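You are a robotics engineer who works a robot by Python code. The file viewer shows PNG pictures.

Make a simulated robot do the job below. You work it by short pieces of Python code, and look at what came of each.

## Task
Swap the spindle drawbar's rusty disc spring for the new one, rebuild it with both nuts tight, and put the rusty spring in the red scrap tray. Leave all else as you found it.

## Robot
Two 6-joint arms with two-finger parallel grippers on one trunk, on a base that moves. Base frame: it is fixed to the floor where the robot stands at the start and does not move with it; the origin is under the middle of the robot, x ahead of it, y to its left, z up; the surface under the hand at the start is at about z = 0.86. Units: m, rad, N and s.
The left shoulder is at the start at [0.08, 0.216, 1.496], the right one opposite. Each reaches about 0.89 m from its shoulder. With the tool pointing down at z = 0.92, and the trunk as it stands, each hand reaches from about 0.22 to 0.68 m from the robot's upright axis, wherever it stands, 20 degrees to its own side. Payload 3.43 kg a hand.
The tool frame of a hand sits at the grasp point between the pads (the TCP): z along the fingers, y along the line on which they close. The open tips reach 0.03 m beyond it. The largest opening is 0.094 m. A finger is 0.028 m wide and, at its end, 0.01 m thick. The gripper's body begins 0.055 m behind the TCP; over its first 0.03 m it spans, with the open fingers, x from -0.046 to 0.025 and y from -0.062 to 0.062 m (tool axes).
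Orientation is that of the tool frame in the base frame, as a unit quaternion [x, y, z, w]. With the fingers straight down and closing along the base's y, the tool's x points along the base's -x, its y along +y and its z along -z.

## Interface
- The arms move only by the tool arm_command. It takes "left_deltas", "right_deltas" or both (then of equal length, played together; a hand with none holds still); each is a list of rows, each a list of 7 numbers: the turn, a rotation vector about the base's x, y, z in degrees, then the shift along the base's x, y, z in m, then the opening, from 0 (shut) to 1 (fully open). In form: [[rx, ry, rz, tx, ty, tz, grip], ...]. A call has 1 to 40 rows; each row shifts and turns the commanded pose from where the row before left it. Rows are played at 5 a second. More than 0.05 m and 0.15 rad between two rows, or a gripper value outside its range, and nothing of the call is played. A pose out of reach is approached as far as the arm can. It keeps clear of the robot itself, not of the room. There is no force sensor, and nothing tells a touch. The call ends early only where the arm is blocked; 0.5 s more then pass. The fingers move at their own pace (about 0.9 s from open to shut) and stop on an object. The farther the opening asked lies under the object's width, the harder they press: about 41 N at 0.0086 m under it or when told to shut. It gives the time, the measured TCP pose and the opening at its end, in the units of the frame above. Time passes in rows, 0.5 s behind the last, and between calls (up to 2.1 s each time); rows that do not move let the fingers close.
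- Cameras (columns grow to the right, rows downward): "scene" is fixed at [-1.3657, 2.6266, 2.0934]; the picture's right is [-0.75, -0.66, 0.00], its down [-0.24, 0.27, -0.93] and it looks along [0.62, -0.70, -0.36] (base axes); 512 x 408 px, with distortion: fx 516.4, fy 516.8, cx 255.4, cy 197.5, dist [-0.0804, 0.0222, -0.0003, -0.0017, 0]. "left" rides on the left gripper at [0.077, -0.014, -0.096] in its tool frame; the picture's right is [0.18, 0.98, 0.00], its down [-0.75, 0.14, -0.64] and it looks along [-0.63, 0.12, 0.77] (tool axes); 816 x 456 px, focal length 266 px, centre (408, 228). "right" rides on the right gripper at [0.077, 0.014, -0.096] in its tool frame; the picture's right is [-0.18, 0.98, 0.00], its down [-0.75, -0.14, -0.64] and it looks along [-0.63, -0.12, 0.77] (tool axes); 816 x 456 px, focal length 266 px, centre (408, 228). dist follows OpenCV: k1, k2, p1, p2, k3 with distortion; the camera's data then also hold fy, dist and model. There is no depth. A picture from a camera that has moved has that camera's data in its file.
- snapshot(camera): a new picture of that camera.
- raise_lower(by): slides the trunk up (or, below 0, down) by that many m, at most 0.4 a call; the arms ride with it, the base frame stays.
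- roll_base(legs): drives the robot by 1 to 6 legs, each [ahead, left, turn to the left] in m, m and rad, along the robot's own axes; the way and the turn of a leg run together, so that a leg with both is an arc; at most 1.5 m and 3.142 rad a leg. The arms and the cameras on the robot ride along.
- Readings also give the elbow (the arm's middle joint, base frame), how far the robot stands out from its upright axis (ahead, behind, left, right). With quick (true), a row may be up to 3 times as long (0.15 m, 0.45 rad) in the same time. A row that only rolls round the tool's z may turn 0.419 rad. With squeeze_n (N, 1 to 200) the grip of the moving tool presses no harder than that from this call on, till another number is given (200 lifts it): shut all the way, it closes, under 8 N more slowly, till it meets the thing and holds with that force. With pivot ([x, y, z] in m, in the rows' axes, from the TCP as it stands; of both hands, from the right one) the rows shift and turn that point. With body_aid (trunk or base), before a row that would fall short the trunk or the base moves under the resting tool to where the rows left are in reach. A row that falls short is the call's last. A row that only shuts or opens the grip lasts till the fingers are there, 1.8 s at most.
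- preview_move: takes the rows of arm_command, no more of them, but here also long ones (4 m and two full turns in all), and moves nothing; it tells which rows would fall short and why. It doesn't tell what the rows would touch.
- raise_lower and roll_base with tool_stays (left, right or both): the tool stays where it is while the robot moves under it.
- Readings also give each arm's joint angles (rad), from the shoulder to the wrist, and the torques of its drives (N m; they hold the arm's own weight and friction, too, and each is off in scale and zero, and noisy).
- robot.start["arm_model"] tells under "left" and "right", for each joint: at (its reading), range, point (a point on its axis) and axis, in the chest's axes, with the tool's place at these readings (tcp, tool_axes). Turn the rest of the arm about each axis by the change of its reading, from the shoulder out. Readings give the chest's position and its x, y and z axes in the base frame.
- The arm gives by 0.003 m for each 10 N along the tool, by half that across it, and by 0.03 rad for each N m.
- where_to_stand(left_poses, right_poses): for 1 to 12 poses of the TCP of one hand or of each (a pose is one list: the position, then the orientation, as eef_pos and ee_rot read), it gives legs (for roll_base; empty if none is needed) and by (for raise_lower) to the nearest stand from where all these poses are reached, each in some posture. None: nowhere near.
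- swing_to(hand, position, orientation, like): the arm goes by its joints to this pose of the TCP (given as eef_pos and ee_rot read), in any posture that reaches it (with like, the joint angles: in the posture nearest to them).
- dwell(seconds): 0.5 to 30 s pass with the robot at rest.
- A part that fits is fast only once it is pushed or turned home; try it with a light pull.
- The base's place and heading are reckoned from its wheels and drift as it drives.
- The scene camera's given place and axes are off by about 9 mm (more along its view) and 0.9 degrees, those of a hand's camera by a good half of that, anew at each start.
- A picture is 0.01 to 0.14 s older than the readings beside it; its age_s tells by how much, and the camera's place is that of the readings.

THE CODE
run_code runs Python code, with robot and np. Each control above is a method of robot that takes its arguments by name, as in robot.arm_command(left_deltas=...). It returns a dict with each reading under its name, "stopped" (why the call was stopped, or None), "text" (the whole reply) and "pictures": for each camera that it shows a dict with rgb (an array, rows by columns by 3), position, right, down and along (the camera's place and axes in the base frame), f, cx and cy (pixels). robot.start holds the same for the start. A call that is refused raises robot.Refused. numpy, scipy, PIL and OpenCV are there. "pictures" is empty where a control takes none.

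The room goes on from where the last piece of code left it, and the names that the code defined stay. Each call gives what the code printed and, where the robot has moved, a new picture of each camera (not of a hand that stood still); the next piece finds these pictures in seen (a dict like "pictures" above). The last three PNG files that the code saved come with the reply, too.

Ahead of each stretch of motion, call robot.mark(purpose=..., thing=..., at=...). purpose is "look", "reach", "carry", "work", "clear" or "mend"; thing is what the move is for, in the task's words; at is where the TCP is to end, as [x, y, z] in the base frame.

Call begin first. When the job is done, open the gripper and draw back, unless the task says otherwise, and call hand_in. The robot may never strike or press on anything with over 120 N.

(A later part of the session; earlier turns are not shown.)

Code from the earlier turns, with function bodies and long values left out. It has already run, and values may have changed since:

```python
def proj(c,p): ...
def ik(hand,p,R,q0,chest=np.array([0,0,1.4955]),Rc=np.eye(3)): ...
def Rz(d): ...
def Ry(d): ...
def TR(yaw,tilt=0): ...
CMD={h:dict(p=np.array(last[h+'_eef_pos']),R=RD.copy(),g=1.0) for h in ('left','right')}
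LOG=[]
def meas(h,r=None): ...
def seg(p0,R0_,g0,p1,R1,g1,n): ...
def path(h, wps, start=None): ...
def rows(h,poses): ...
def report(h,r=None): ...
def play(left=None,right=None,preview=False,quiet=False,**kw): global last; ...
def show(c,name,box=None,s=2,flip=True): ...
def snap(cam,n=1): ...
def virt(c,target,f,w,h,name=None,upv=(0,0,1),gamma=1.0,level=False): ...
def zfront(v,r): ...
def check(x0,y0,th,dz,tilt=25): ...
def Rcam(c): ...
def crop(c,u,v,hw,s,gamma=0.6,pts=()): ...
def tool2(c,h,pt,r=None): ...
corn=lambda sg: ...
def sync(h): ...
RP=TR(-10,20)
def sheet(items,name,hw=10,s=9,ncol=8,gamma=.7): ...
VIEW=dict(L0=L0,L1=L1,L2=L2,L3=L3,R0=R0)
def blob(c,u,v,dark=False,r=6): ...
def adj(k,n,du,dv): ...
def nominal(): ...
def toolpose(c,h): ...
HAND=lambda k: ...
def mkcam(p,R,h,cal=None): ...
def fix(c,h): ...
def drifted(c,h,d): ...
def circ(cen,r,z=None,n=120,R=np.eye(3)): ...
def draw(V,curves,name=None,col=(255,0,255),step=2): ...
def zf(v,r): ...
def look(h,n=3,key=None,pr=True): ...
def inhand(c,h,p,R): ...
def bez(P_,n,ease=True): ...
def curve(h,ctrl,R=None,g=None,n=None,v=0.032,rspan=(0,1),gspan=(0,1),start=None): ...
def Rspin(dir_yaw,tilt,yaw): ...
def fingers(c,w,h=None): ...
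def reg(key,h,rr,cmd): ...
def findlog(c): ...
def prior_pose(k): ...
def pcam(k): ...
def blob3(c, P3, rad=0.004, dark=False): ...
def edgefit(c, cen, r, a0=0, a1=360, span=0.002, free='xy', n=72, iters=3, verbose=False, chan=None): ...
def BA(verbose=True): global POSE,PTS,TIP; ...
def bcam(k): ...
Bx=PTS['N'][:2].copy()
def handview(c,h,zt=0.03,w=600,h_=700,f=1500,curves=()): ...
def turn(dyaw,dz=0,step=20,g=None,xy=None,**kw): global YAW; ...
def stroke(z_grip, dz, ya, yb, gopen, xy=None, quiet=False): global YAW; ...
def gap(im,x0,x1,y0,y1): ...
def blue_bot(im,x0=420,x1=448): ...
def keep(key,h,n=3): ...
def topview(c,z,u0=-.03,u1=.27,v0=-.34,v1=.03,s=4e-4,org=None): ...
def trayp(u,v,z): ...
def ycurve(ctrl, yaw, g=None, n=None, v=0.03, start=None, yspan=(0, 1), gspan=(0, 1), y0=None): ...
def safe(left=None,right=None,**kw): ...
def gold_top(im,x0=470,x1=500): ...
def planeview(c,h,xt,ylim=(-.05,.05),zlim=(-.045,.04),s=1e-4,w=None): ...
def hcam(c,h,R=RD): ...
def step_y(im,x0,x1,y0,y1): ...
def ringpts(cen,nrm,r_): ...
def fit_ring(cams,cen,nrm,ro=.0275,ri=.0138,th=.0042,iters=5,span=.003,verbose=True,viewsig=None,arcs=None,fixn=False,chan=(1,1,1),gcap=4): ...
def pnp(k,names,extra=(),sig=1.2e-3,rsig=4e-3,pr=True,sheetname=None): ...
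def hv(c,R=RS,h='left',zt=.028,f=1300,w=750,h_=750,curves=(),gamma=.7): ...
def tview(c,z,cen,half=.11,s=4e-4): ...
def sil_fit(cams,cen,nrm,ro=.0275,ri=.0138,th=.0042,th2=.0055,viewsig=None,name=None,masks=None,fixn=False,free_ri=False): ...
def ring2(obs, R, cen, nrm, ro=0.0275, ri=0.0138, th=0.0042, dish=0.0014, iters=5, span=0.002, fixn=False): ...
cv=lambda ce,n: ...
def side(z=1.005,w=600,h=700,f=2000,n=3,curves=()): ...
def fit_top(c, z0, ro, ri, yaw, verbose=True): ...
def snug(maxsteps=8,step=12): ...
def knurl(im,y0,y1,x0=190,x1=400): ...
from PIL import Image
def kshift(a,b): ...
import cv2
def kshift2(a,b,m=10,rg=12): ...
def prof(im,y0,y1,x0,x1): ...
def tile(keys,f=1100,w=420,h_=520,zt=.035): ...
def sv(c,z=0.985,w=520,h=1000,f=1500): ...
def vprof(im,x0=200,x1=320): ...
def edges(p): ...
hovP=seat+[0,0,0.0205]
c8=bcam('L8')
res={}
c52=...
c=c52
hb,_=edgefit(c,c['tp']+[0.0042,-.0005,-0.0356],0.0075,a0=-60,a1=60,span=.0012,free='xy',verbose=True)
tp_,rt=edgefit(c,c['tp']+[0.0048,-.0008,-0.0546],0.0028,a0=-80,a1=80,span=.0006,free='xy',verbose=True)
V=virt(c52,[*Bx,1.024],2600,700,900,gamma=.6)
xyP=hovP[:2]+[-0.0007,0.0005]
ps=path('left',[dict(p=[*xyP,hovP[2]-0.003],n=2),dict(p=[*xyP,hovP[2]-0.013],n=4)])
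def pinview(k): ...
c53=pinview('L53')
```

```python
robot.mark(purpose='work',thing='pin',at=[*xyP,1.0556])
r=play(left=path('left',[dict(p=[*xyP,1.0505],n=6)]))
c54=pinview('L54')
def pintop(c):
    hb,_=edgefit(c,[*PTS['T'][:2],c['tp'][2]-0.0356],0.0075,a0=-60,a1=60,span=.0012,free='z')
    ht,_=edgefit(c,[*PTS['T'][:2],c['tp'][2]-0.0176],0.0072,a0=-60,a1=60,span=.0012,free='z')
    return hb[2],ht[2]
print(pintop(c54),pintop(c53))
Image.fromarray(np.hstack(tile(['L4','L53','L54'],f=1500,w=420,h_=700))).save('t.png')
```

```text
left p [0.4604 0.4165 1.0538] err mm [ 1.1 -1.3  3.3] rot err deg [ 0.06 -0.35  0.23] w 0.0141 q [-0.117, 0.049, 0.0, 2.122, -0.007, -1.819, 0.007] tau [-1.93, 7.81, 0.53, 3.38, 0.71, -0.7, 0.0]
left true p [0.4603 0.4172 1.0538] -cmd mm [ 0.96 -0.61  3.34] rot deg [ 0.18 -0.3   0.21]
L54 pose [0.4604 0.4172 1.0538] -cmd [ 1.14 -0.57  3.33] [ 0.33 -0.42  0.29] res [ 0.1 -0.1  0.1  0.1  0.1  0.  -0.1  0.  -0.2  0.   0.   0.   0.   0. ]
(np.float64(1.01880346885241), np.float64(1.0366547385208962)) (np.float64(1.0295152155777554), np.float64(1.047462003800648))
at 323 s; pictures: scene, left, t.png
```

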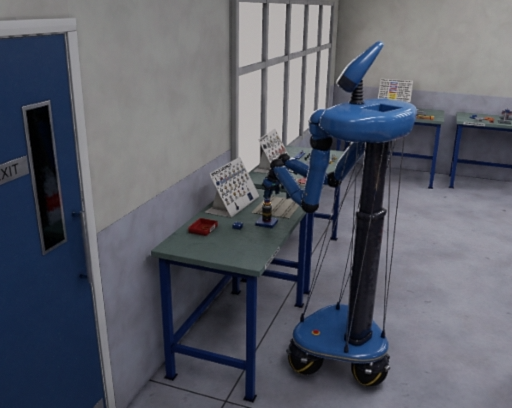

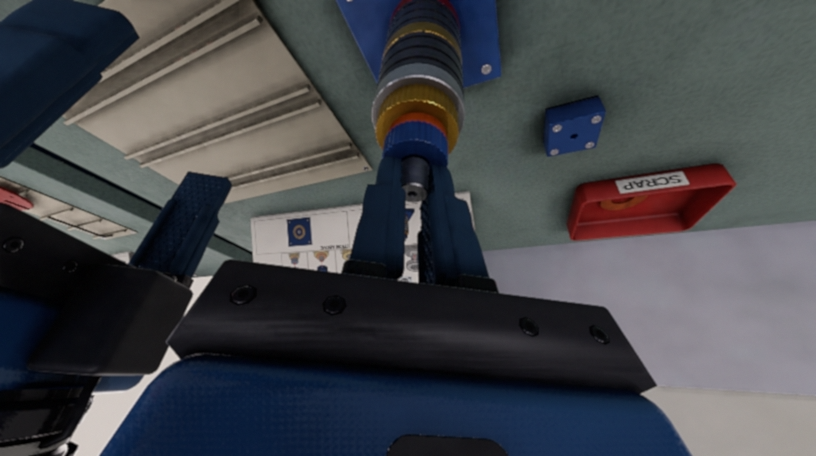

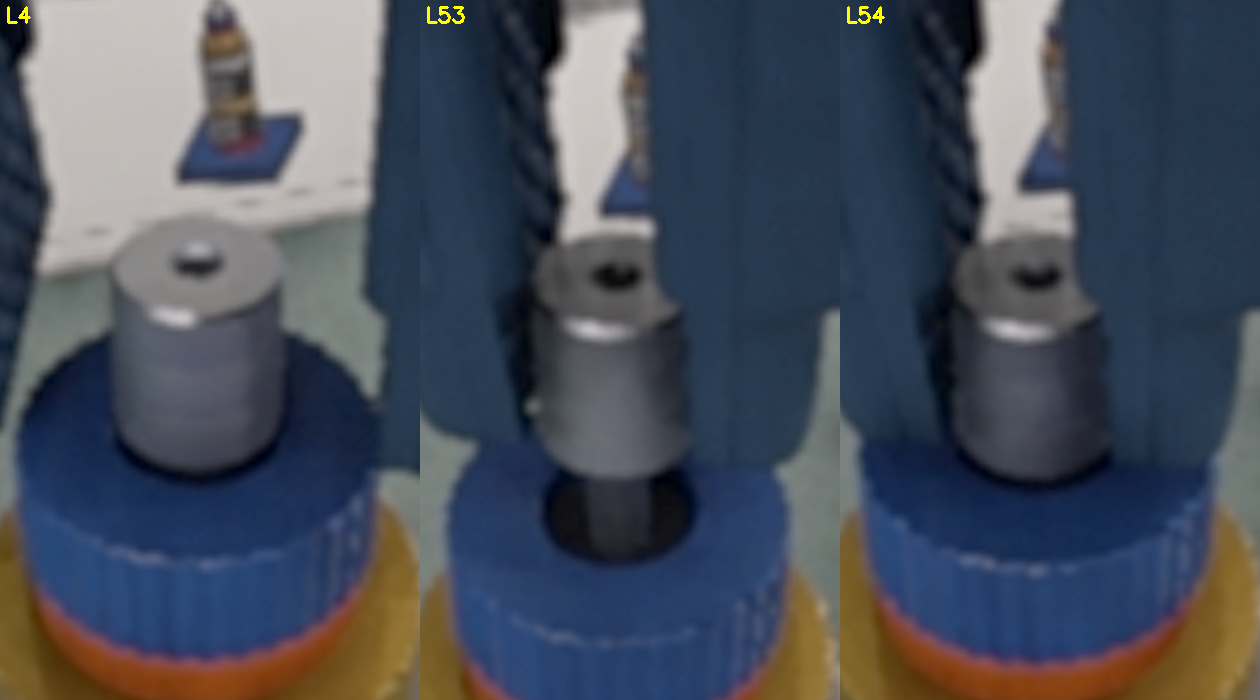

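```python
r=play(left=path('left',[dict(p=[xyP[0]+.0003,xyP[1],1.0482],n=2)]))
c55=pinview('L55')
print(pintop(c55))
Image.fromarray(np.hstack(tile(['L4','L54','L55'],f=1500,w=420,h_=700))).save('t.png')
```

```text
left p [0.4589 0.4167 1.0531] err mm [-0.7 -1.1  4.9] rot err deg [ 0.06 -0.35  0.23] w 0.0141 q [-0.115, 0.047, 0.0, 2.119, -0.007, -1.812, 0.007] tau [-1.99, 8.1, 0.36, 3.33, 0.69, -0.71, -0.01]
left true p [0.4608 0.4173 1.0536] -cmd mm [ 1.2  -0.45  5.42] rot deg [ 0.16 -0.34  0.14]
L55 pose [0.4602 0.4173 1.0523] -cmd [ 0.56 -0.54  4.07] [ 0.26 -0.45  0.28] res [-0.  -0.1  0.1 -0.   0.  -0.  -0.   0.2 -0.1  0.1 -0.   0.  -0.   0. ]
(np.float64(1.0173245645071234), np.float64(1.034896939673566))
at 324 s; pictures: scene, t.png
```

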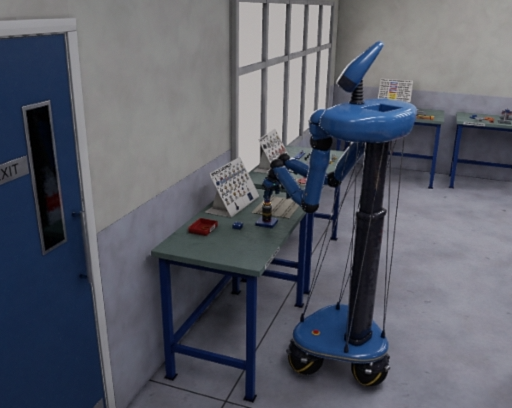

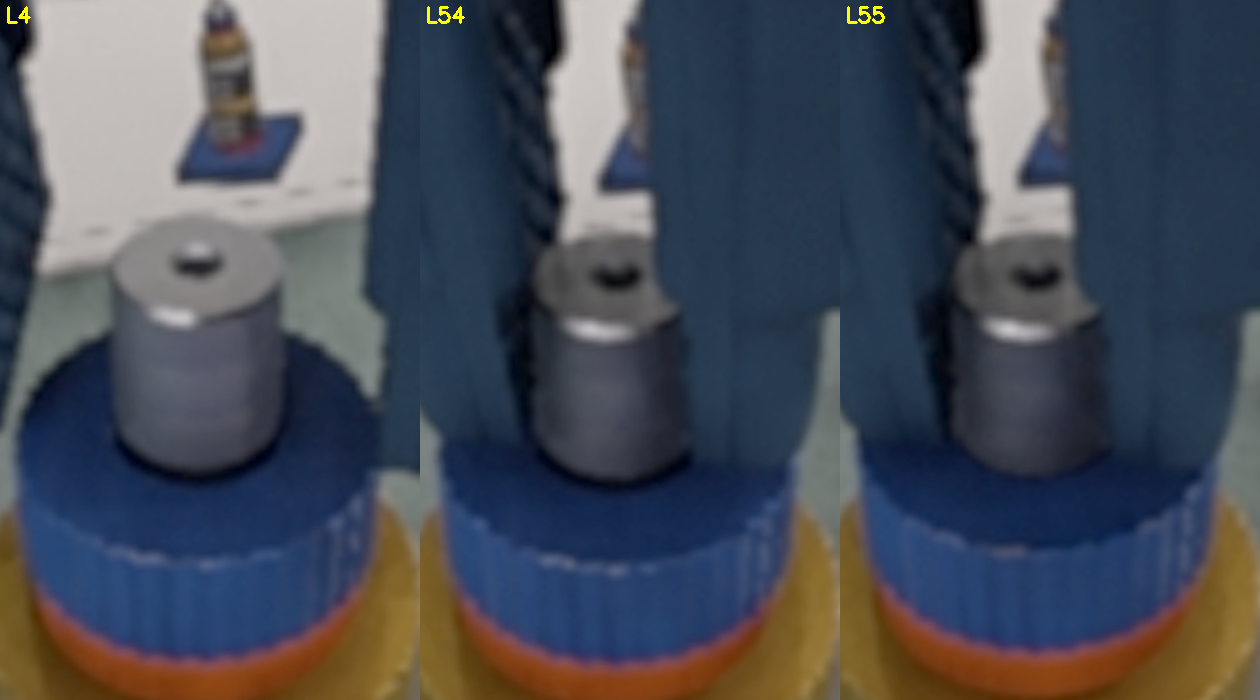

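```python
c55b=snap('left',8);VIEW['L55']=c55b;c55=bcam('L55')
t=[]
for k,c in (('L4',bcam('L4')),('L54',bcam('L54')),('L55',c55)):
    V=virt(c,[*Bx,1.018],2600,560,900,gamma=.5);im=V['rgb'].copy();cv2.putText(im,k,(5,22),0,.7,(255,255,0),2);t.append(im)
Image.fromarray(np.hstack(t)).save('t.png')
t=[]
for k in ['L0','L1','L2','L3']:
    c=bcam(k);d=np.linalg.norm(c['position']-[*Bx,1.02]);V=virt(c,[*Bx,1.018],8000*d,400,560,gamma=.6);im=V['rgb'].copy();cv2.putText(im,k,(5,22),0,.7,(255,255,0),2);t.append(im);print(k,c['position'],d)
Image.fromarray(np.hstack(t)).save('s.png')
```

```text
L0 [0.3192 0.5122 1.0954] 0.1890236274252963
L1 [0.2803 0.5052 1.0178] 0.20383175625543112
L2 [0.2802 0.5039 1.0191] 0.20343455008749775
L3 [0.3396 0.4273 1.1563] 0.18494950996731757
at 324 s; pictures: t.png, s.png
```

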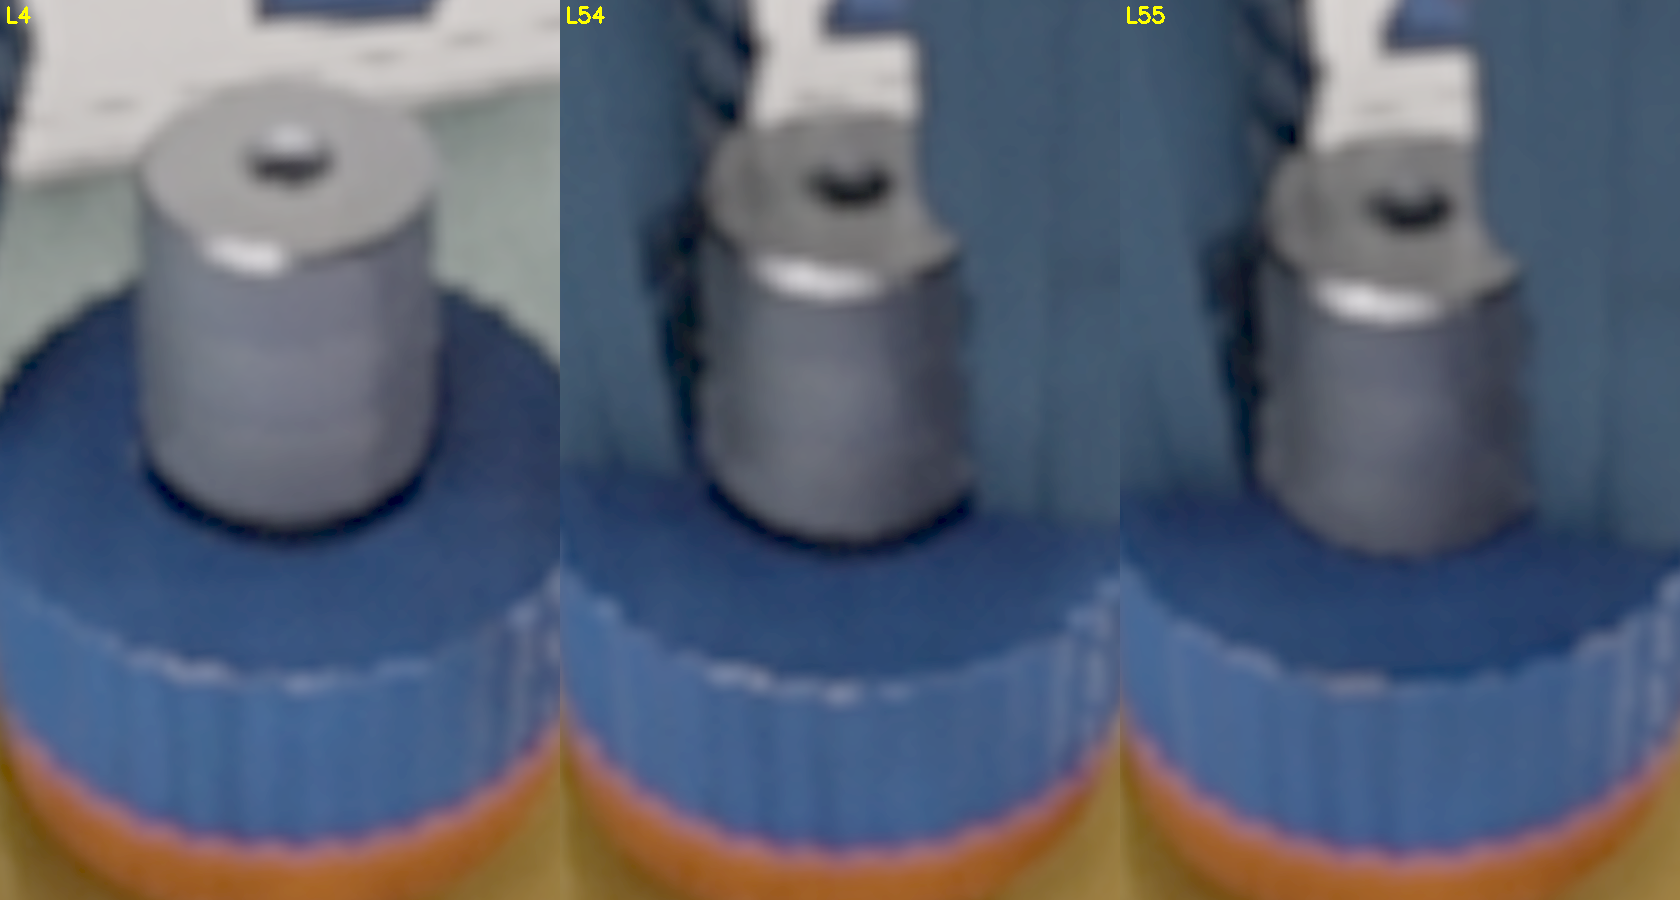

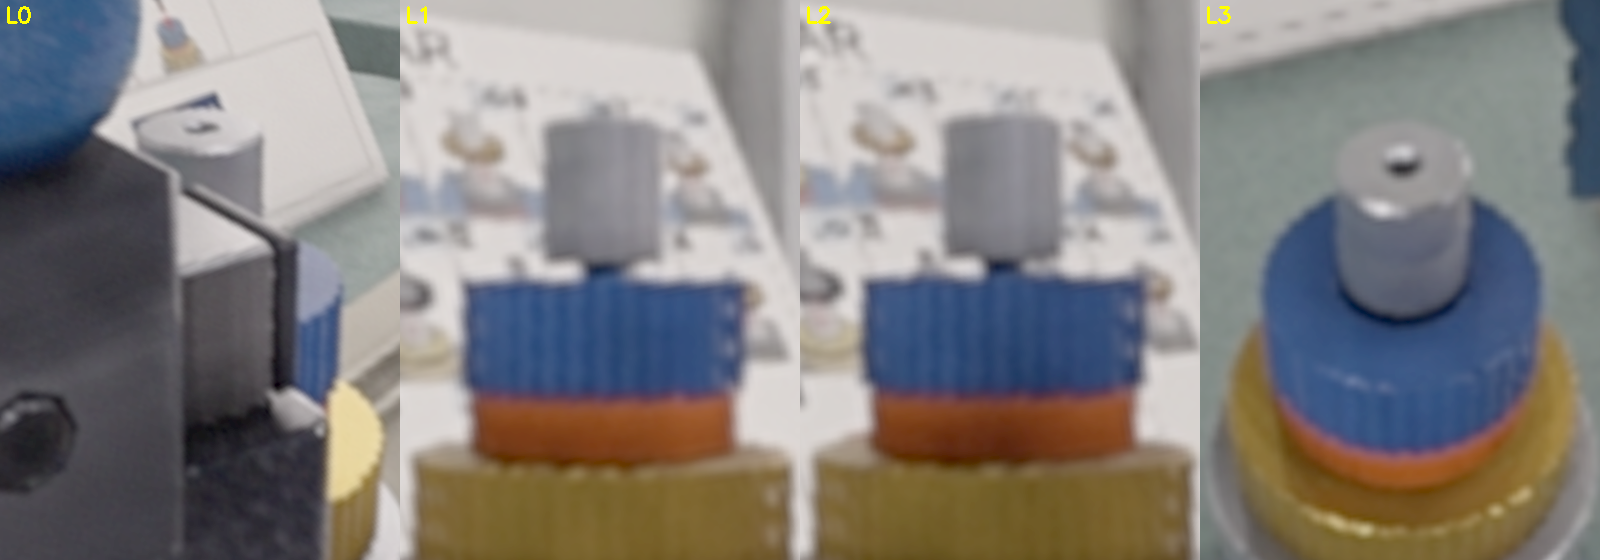

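```python
r=play(left=path('left',[dict(p=[xyP[0]+.0006,xyP[1]-.0003,1.0552],n=3)]))
c56=pinview('L56')
print(pintop(c56))
def cmp(keys,name='t.png'):
    t=[]
    for k in keys:
        V=virt(bcam(k),[*Bx,1.022],2000,440,700,gamma=.5);im=V['rgb'].copy();cv2.putText(im,k,(5,22),0,.7,(255,255,0),2);t.append(im)
    Image.fromarray(np.hstack(t)).save(name)
cmp(['L4','L55','L56'])
```

```text
left p [0.4592 0.4167 1.053 ] err mm [-0.7 -0.8 -2.2] rot err deg [0.22 0.22 0.25] w 0.0141 q [-0.115, 0.049, 0.0, 2.121, -0.005, -1.822, 0.007] tau [-1.77, 16.41, 0.46, 6.31, 0.51, -0.05, -0.01]
left true p [0.46   0.4178 1.053 ] -cmd mm [ 0.13  0.31 -2.16] rot deg [0.19 0.08 0.16]
L56 pose [0.4596 0.4175 1.0528] -cmd [-0.25  0.05 -2.35] [ 0.1  -0.1   0.13] res [-0.  -0.1  0.1  0.   0.1 -0.1 -0.1  0.1 -0.1  0.2  0.  -0.   0.  -0. ]
(np.float64(1.0170146519945025), np.float64(1.0347314773251983))
at 325 s; pictures: scene, t.png
```

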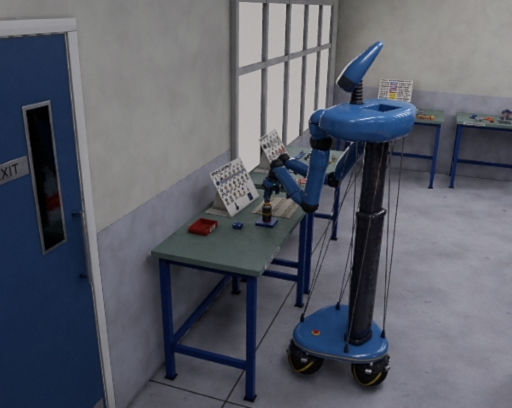

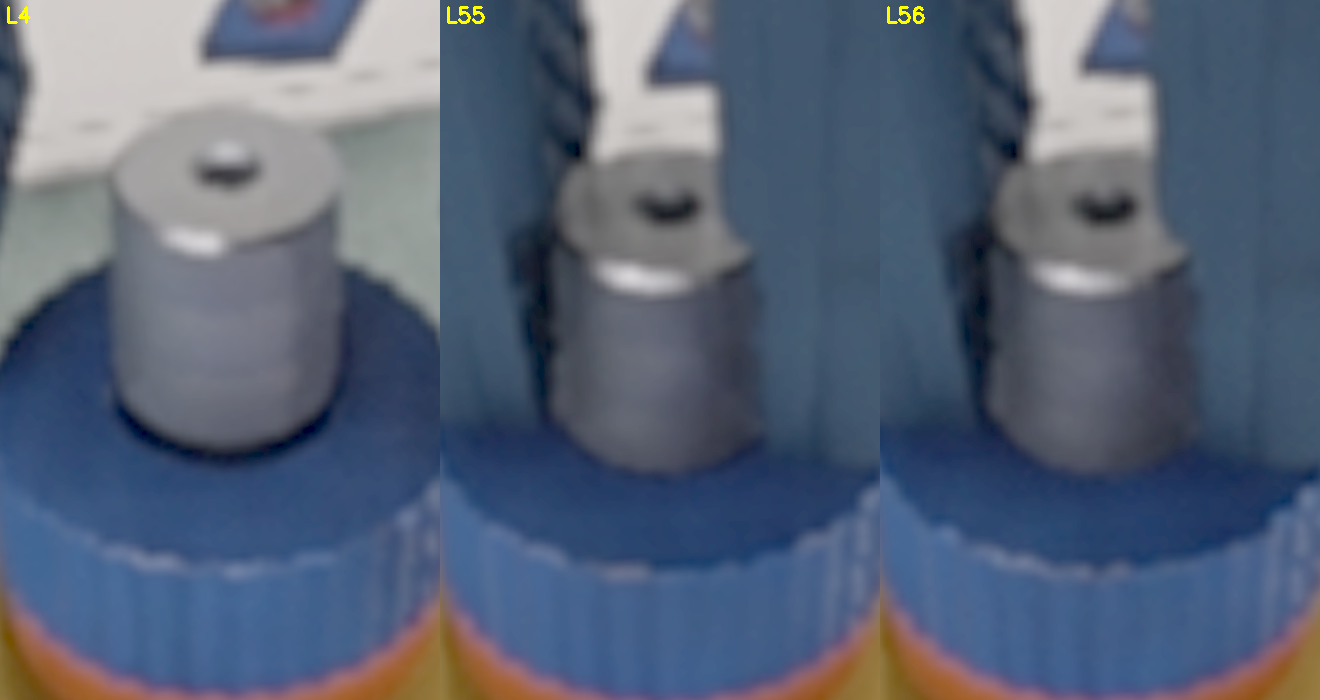

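```python
print(LOG[0].keys())
for i,r_ in enumerate(LOG[:16]):
    try:
        p,R=meas('left',r_);print(i,np.round(p,4),r_['left_joint torques'][1],r_['left_joint torques'][3],r_['text'][:60].replace('\n',' '))
    except Exception as e: print(i,e)
t=[]
for k in ['L4','L5','L6','L7','L8']:
    c=globals()[k];im=np.ascontiguousarray(hv(c,RP,f=1500,w=330,h_=640,zt=.04));cv2.putText(im,k,(5,22),0,.7,(255,255,0),2);t.append(im)
Image.fromarray(np.hstack(t)).save('t.png')
```

```text
dict_keys(['stopped', 'text', 'clock', 'left_eef_pos', 'left_ee_rot', 'left_width', 'left_joint angles', 'left_joint torques', 'left_elbow', 'right_eef_pos', 'right_ee_rot', 'right_width', 'right_joint angles', 'right_joint torques', 'right_elbow', "left joints allow a turn about the tool's z of", "right joints allow a turn about the tool's z of", 'trunk travel left (down, up)', 'robot x, y, heading', 'stands out', 'chest position', 'chest axes', 'pictures'])
0 [0.3912 0.464  1.0232] 14.17 5.85 clock: 2.4 left_eef_pos: [0.3912, 0.464, 1.0232] left_ee_rot
1 [0.4429 0.4246 1.0927] 13.35 4.6 clock: 8.4 left_eef_pos: [0.4429, 0.4246, 1.0927] left_ee_ro
2 [0.4615 0.4177 1.0529] 14.64 5.61 clock: 13.8 left_eef_pos: [0.4615, 0.4177, 1.0529] left_ee_r
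3 [0.4615 0.4173 1.053 ] 14.31 5.21 clock: 15.7 left_eef_pos: [0.4615, 0.4173, 1.053] left_ee_ro
4 [0.4616 0.417  1.0553] 21.02 7.9 clock: 16.6 left_eef_pos: [0.4616, 0.417, 1.0553] left_ee_ro
5 [0.4615 0.4168 1.0631] 17.24 6.34 clock: 17.2 left_eef_pos: [0.4615, 0.4168, 1.0631] left_ee_r
6 [0.461  0.4176 1.0891] 15.9 4.81 clock: 18.2 left_eef_pos: [0.461, 0.4176, 1.0891] left_ee_ro
7 [0.5468 0.5794 0.9437] 20.44 5.82 clock: 20.7 left_eef_pos: [0.5468, 0.5794, 0.9437] left_ee_r
8 [0.5462 0.5808 0.9322] 19.08 5.73 clock: 21.8 left_eef_pos: [0.5462, 0.5808, 0.9322] left_ee_r
9 [0.5476 0.5806 0.9208] 19.82 6.22 clock: 22.9 left_eef_pos: [0.5476, 0.5806, 0.9208] left_ee_r
10 [0.5479 0.5796 0.922 ] 19.82 5.75 clock: 23.6 left_eef_pos: [0.5479, 0.5796, 0.922] left_ee_ro
11 [0.4033 0.5058 1.0041] 8.23 5.53 clock: 28.1 left_eef_pos: [0.4033, 0.5058, 1.0041] left_ee_r
12 [0.4031 0.5057 1.0042] 8.73 5.64 clock: 28.9 left_eef_pos: [0.4031, 0.5057, 1.0042] left_ee_r
13 [0.4033 0.5056 1.0041] 8.59 5.57 clock: 30.6 left_eef_pos: [0.4033, 0.5056, 1.0041] left_ee_r
14 [0.4031 0.505  1.0037] 8.53 5.67 clock: 32.2 left_eef_pos: [0.4031, 0.505, 1.0037] left_ee_ro
15 [0.4029 0.505  1.0039] 8.93 5.69 clock: 35.2 left_eef_pos: [0.4029, 0.505, 1.0039] left_ee_ro
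at 325 s; pictures: t.png
```

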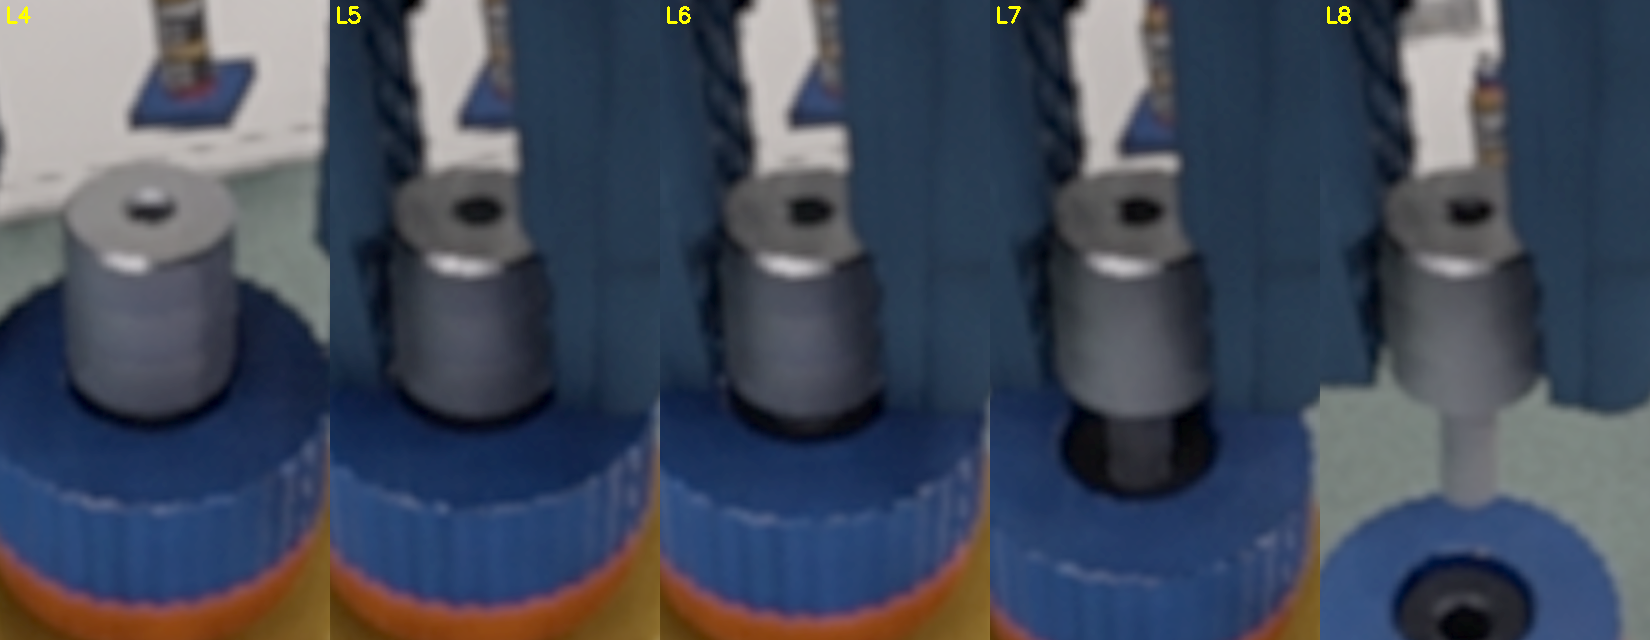

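```python
robot.mark(purpose='mend',thing='pin',at=[*xyP,1.0556])
xy2=CMD['left']['p'][:2].copy()
r=play(left=path('left',[dict(p=[*xy2,1.0592],n=3)]))
c57=pinview('L57')
print(pintop(c57))
cmp(['L4','L56','L57'])
```

```text
left p [0.4605 0.4175 1.0569] err mm [ 0.6  0.  -2.3] rot err deg [0.13 0.23 0.12] w 0.0141 q [-0.115, 0.058, 0.0, 2.126, -0.005, -1.84, 0.007] tau [-1.88, 20.85, 0.61, 7.68, 0.33, 1.05, -0.02]
left true p [0.4617 0.4176 1.0566] -cmd mm [ 1.76  0.12 -2.6 ] rot deg [0.09 0.32 0.12]
L57 pose [0.46   0.4177 1.0569] -cmd [ 0.05  0.24 -2.29] [0.05 0.13 0.12] res [ 0.  -0.1  0.1 -0.   0.1 -0.  -0.2  0.1 -0.1  0.2  0.  -0.1  0.  -0.1]
(np.float64(1.0209991242756393), np.float64(1.0390905021800076))
at 326 s; pictures: scene, left, t.png
```

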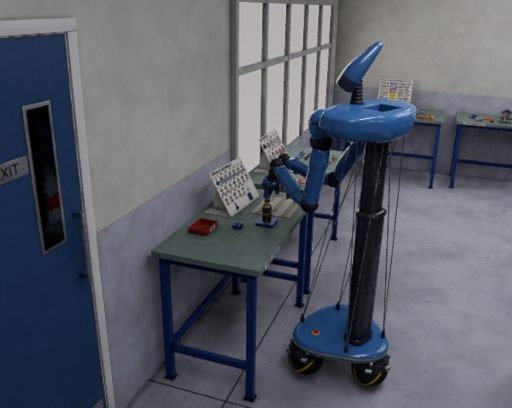

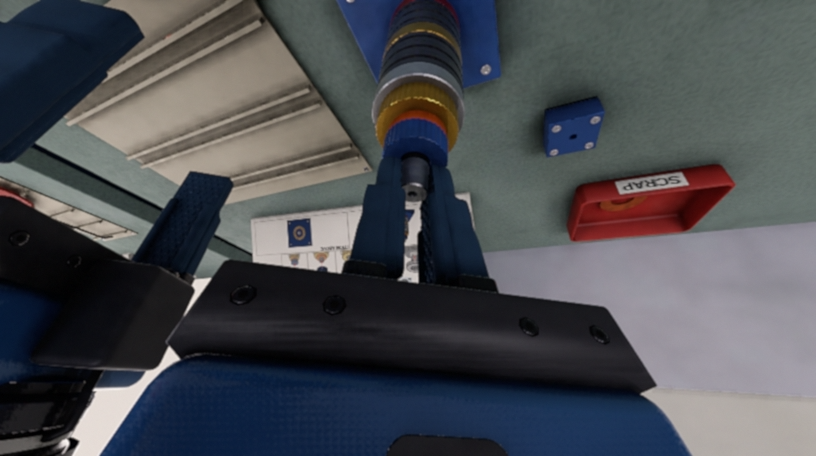

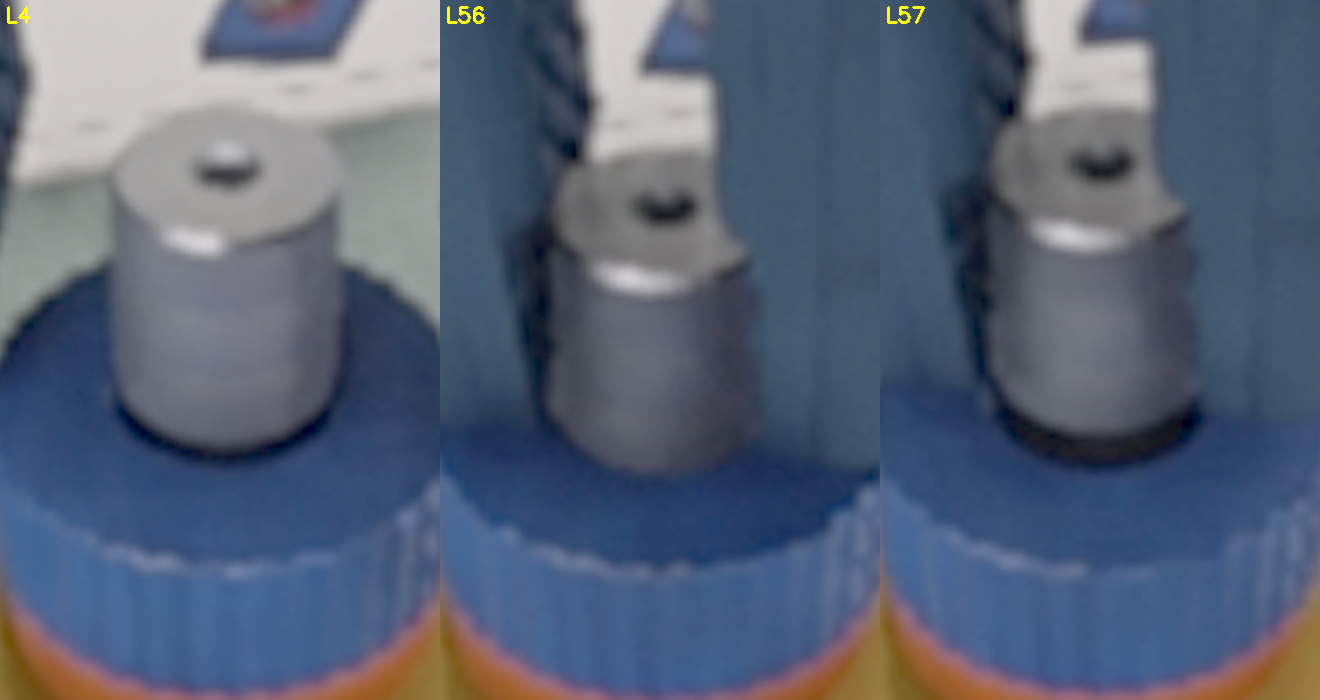

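```python
robot.mark(purpose='work',thing='pin',at=[*xyP,1.0552])
r=play(left=path('left',[dict(p=[xyP[0]+.0002,xyP[1],1.0511],n=4)]))
c58=pinview('L58')
print(pintop(c58))
cmp(['L4','L57','L58'])
```

```text
left p [0.4607 0.4175 1.0559] err mm [ 1.2 -0.3  4.8] rot err deg [ 0.19 -0.36  0.14] w 0.0141 q [-0.117, 0.051, 0.0, 2.126, -0.007, -1.822, 0.007] tau [-2.03, 9.28, 0.57, 3.42, 0.68, -0.42, -0.01]
left true p [0.4606 0.418  1.0566] -cmd mm [1.09 0.24 5.51] rot deg [ 0.18 -0.34  0.13]
L58 pose [0.4603 0.4173 1.0558] -cmd [ 0.8  -0.53  4.68] [ 0.31 -0.44  0.22] res [ 0.1  0.   0.3 -0.  -0.   0.1 -0.2  0.  -0.2 -0.   0.   0.   0.   0. ]
(np.float64(1.0205327170538394), np.float64(1.0385363543751078))
at 327 s; pictures: scene, t.png
```

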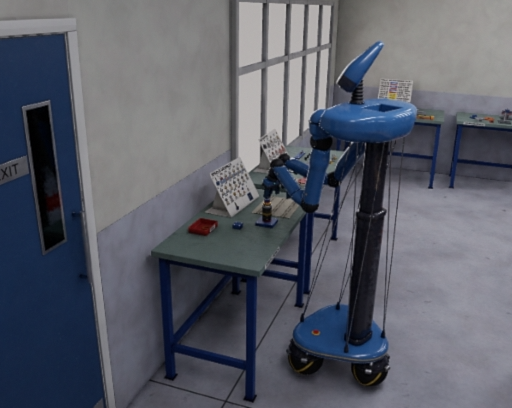

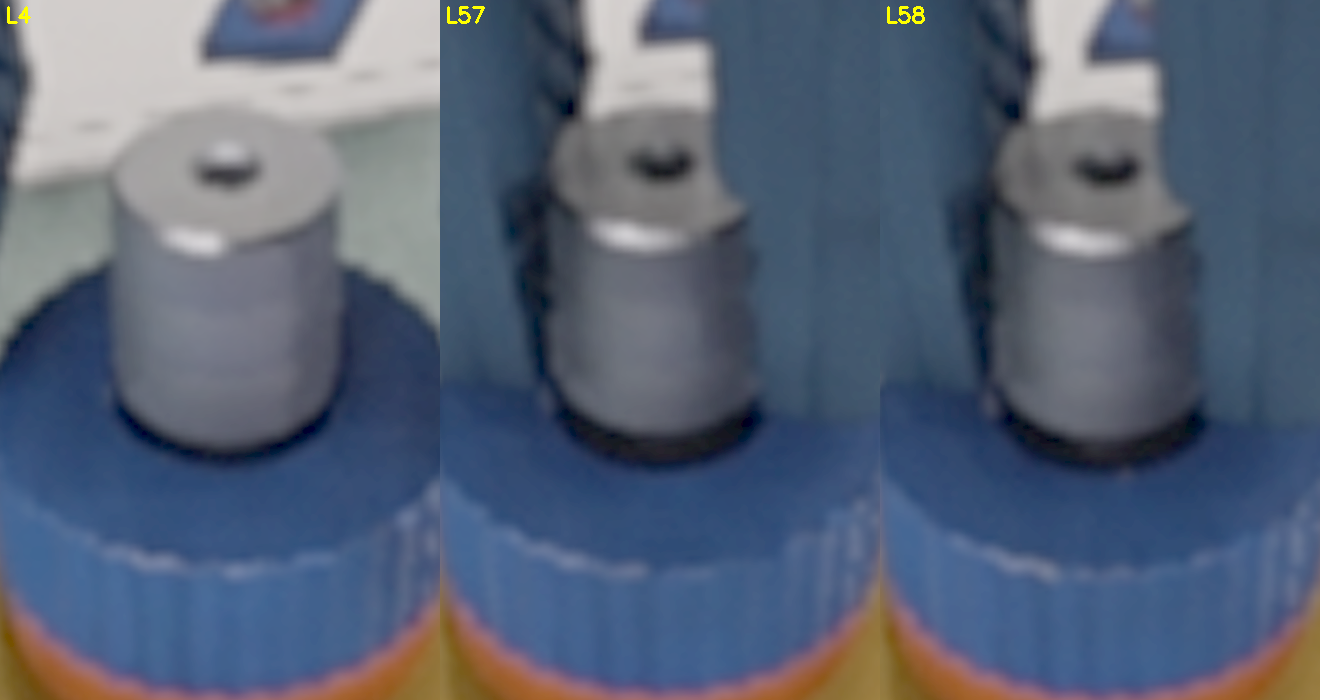

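```python
r=play(left=path('left',[dict(p=[xyP[0]+.0002,xyP[1],1.0498],n=2)]))
c59=pinview('L59')
print(pintop(c59))
cmp(['L4','L58','L59'])
```

```text
left p [0.4598 0.4167 1.0553] err mm [ 0.3 -1.1  5.5] rot err deg [ 0.19 -0.36  0.14] w 0.0141 q [-0.117, 0.051, 0.0, 2.124, -0.007, -1.819, 0.007] tau [-2.01, 8.9, 0.68, 3.24, 0.65, -0.31, 0.02]
left true p [0.4595 0.4173 1.0556] -cmd mm [ 0.03 -0.53  5.77] rot deg [ 0.13 -0.37  0.17]
L59 pose [0.4603 0.4174 1.0547] -cmd [ 0.78 -0.43  4.88] [ 0.27 -0.5   0.26] res [ 0.1 -0.2  0.3  0.  -0.1  0.  -0.2  0.2 -0.2  0.1  0.   0.   0.   0. ]
(np.float64(1.019443754944054), np.float64(1.037352197506945))
at 327 s; pictures: scene, t.png
```

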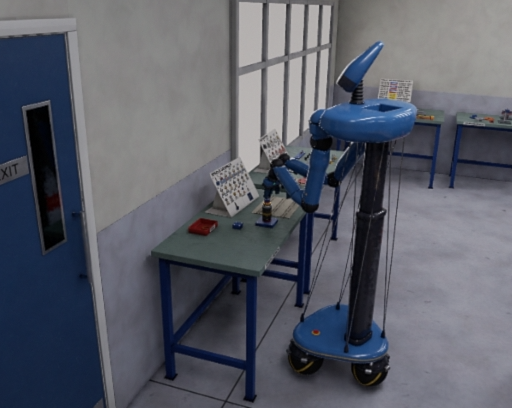

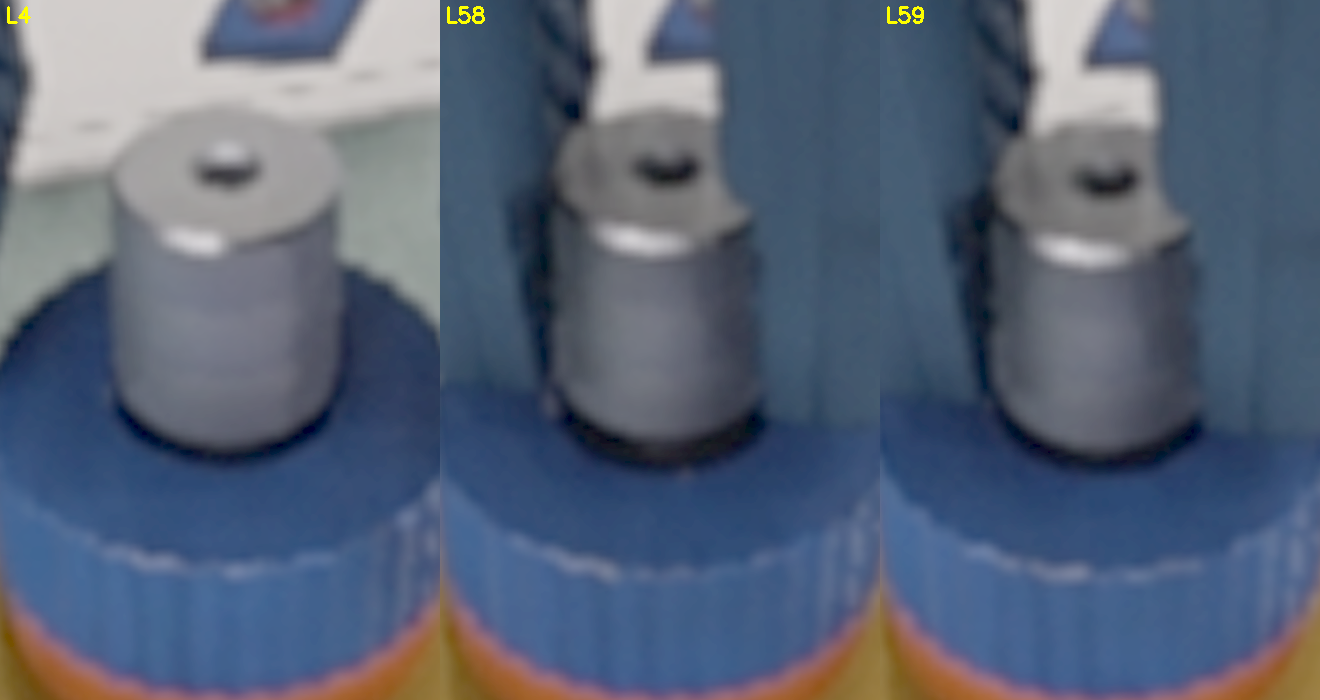

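```python
xq=[xyP[0]+.0002,xyP[1]]
ps=[(np.array([*xq,1.0493]),RP,0),(np.array([*xq,1.0493]),RP,0)]
ps+=path('left',[dict(p=[xq[0]+.0004,xq[1]-.0002,1.0540],n=2)],start=ps[-1])
ps+=[(ps[-1][0],RP,0.4)]
r=play(left=ps)
c60=pinview('L60')
print(pintop(c60))
cmp(['L4','L59','L60'])
```

```text
left p [0.4585 0.4167 1.0553] err mm [-1.4 -0.9  1.3] rot err deg [-0.21  0.24  0.05] w 0.037 q [-0.113, 0.052, 0.0, 2.122, 0.002, -1.829, 0.009] tau [-1.3, 15.14, 0.57, 5.12, 0.08, 0.33, -0.06]
left true p [0.4604 0.4166 1.055 ] -cmd mm [ 0.46 -0.96  0.96] rot deg [-0.26  0.14  0.12]
L60 pose [0.4597 0.4166 1.0547] -cmd [-0.23 -1.01  0.72] [-0.16  0.01  0.25] res [ 0.1 -0.2  0.1  0.  -0.1  0.  -0.   0.  -0.1  0.2 -0.  -0.  -0.  -0. ]
(np.float64(1.0185570760188856), np.float64(1.0361255361946435))
at 329 s; pictures: scene, left, t.png
```

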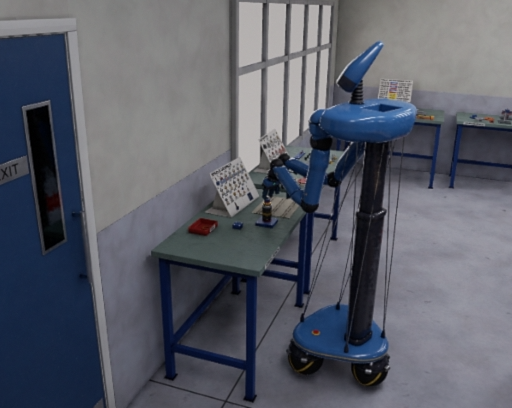

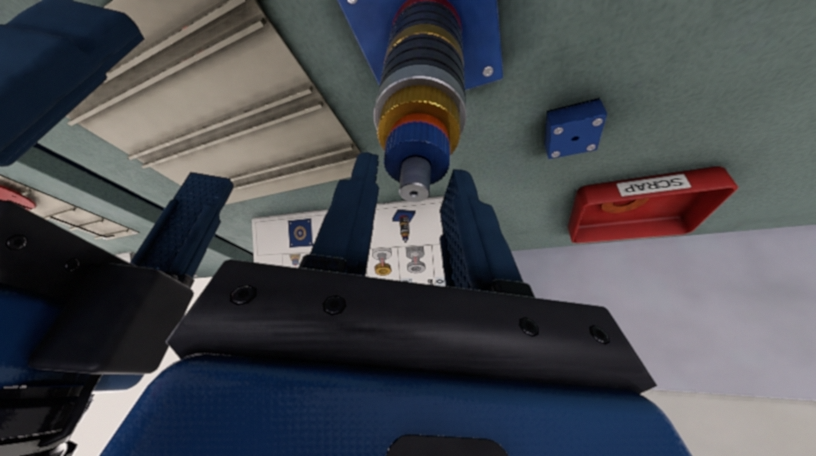

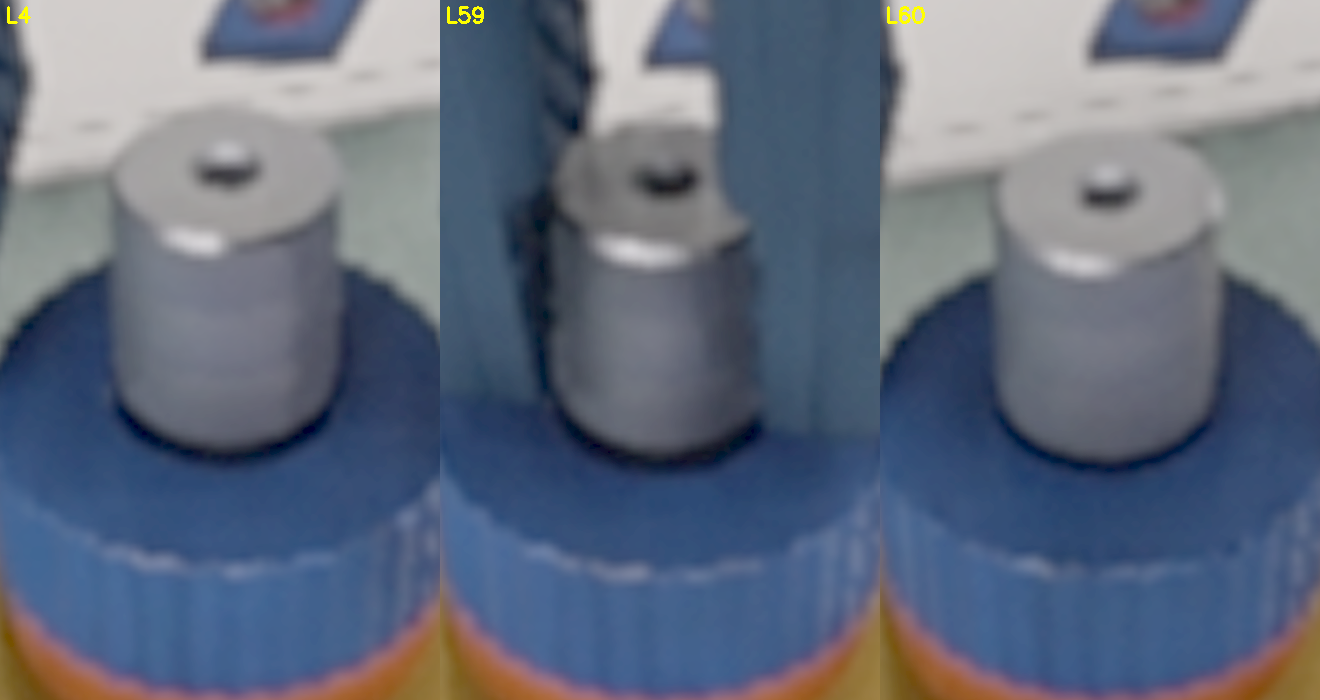

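```python
p0=CMD['left']['p'].copy()
park_l=np.array([0.43,0.56,1.07])
ps=path('left',[dict(p=p0+[0,0,.014],g=.5,n=1),dict(p=p0+[0,0,.030],g=.6,n=1)])
ps+=curve('left',[[p0[0],p0[1]+.01,1.10],[0.445,0.50,1.09],park_l],g=1.0,start=ps[-1])
print(np.round([p[0] for p in ps],3))
robot.mark(purpose='clear',thing='pin',at=list(park_l))
r=safe(left=ps)
c=keep('L61','left',6)
V=virt(c,[*Bx,0.96],1200,600,900,gamma=.7,name='t.png')
V=virt(c,[0.62,0.72,0.87],900,700,500,gamma=.7,name='s.png')
```

```text
[[0.46  0.418 1.068]
 [0.46  0.418 1.084]
 [0.457 0.437 1.092]
 [0.45  0.471 1.09 ]
 [0.442 0.507 1.084]
 [0.435 0.539 1.076]
 [0.43  0.56  1.07 ]]
left p [0.4297 0.5606 1.0707] err mm [-0.3  0.6  0.7] rot err deg [-0.05  0.   -0.26] w 0.0939 q [0.333, 0.014, 0.0, 2.225, 0.157, -1.918, -0.367] tau [-1.51, 12.16, 0.64, 5.38, 0.11, 0.29, -0.03]
left true p [0.4301 0.5611 1.0721] -cmd mm [0.12 1.1  2.07] rot deg [-0.    0.07 -0.11]
at 331 s; pictures: scene, left, t.png, s.png
```

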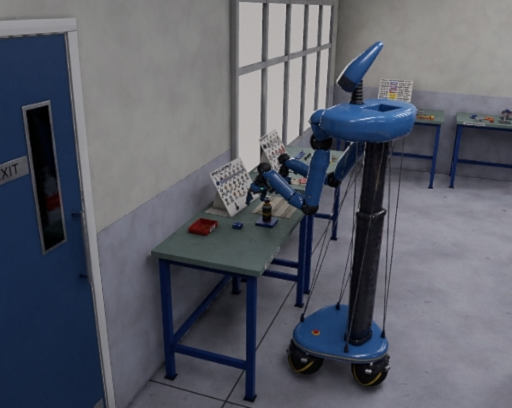

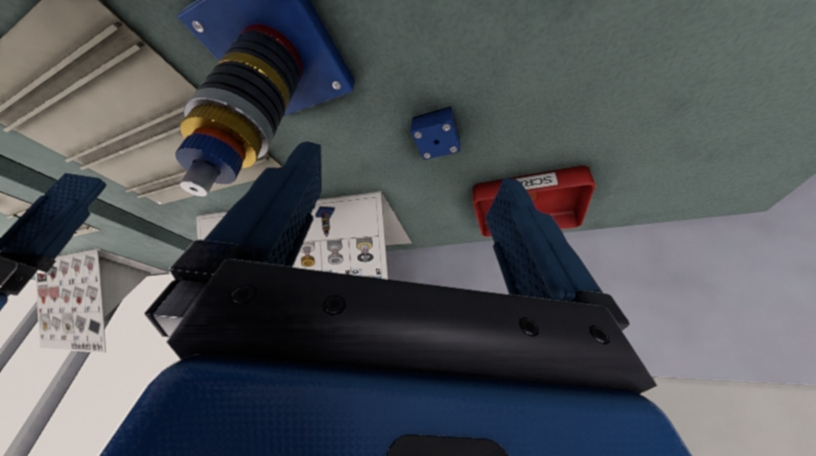

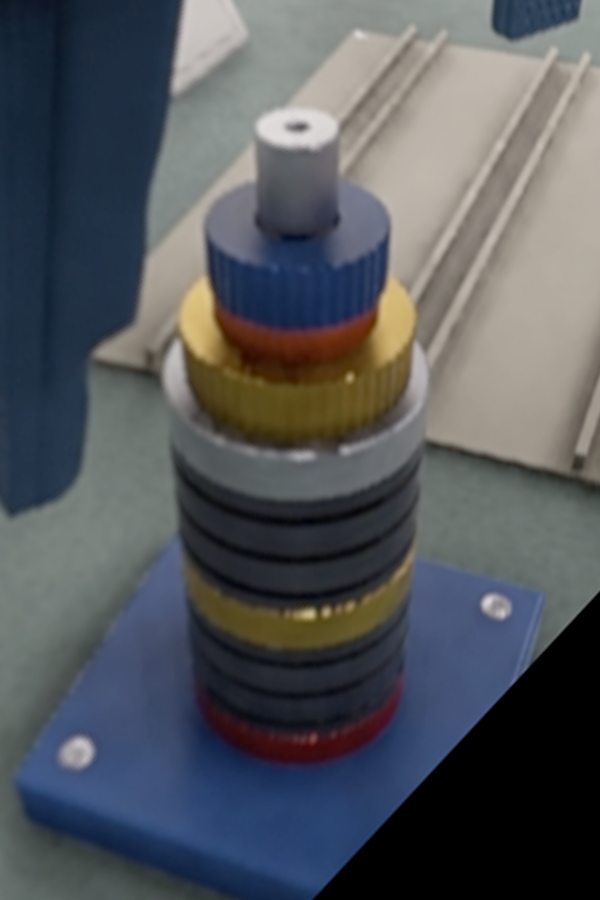

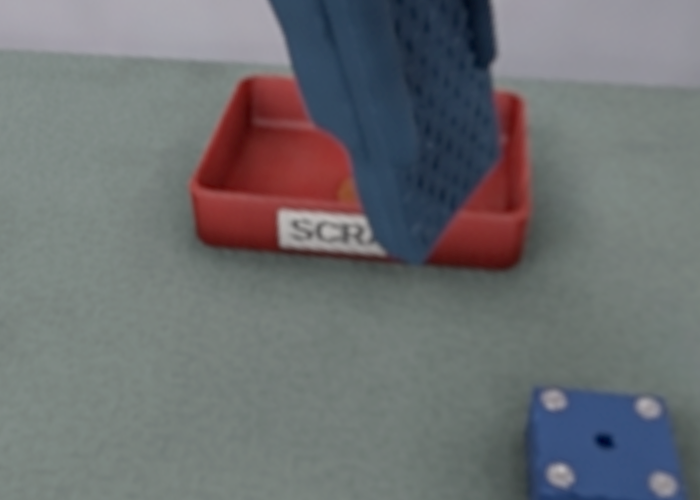

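Request:
hand_in()

```text
Handed in.
```

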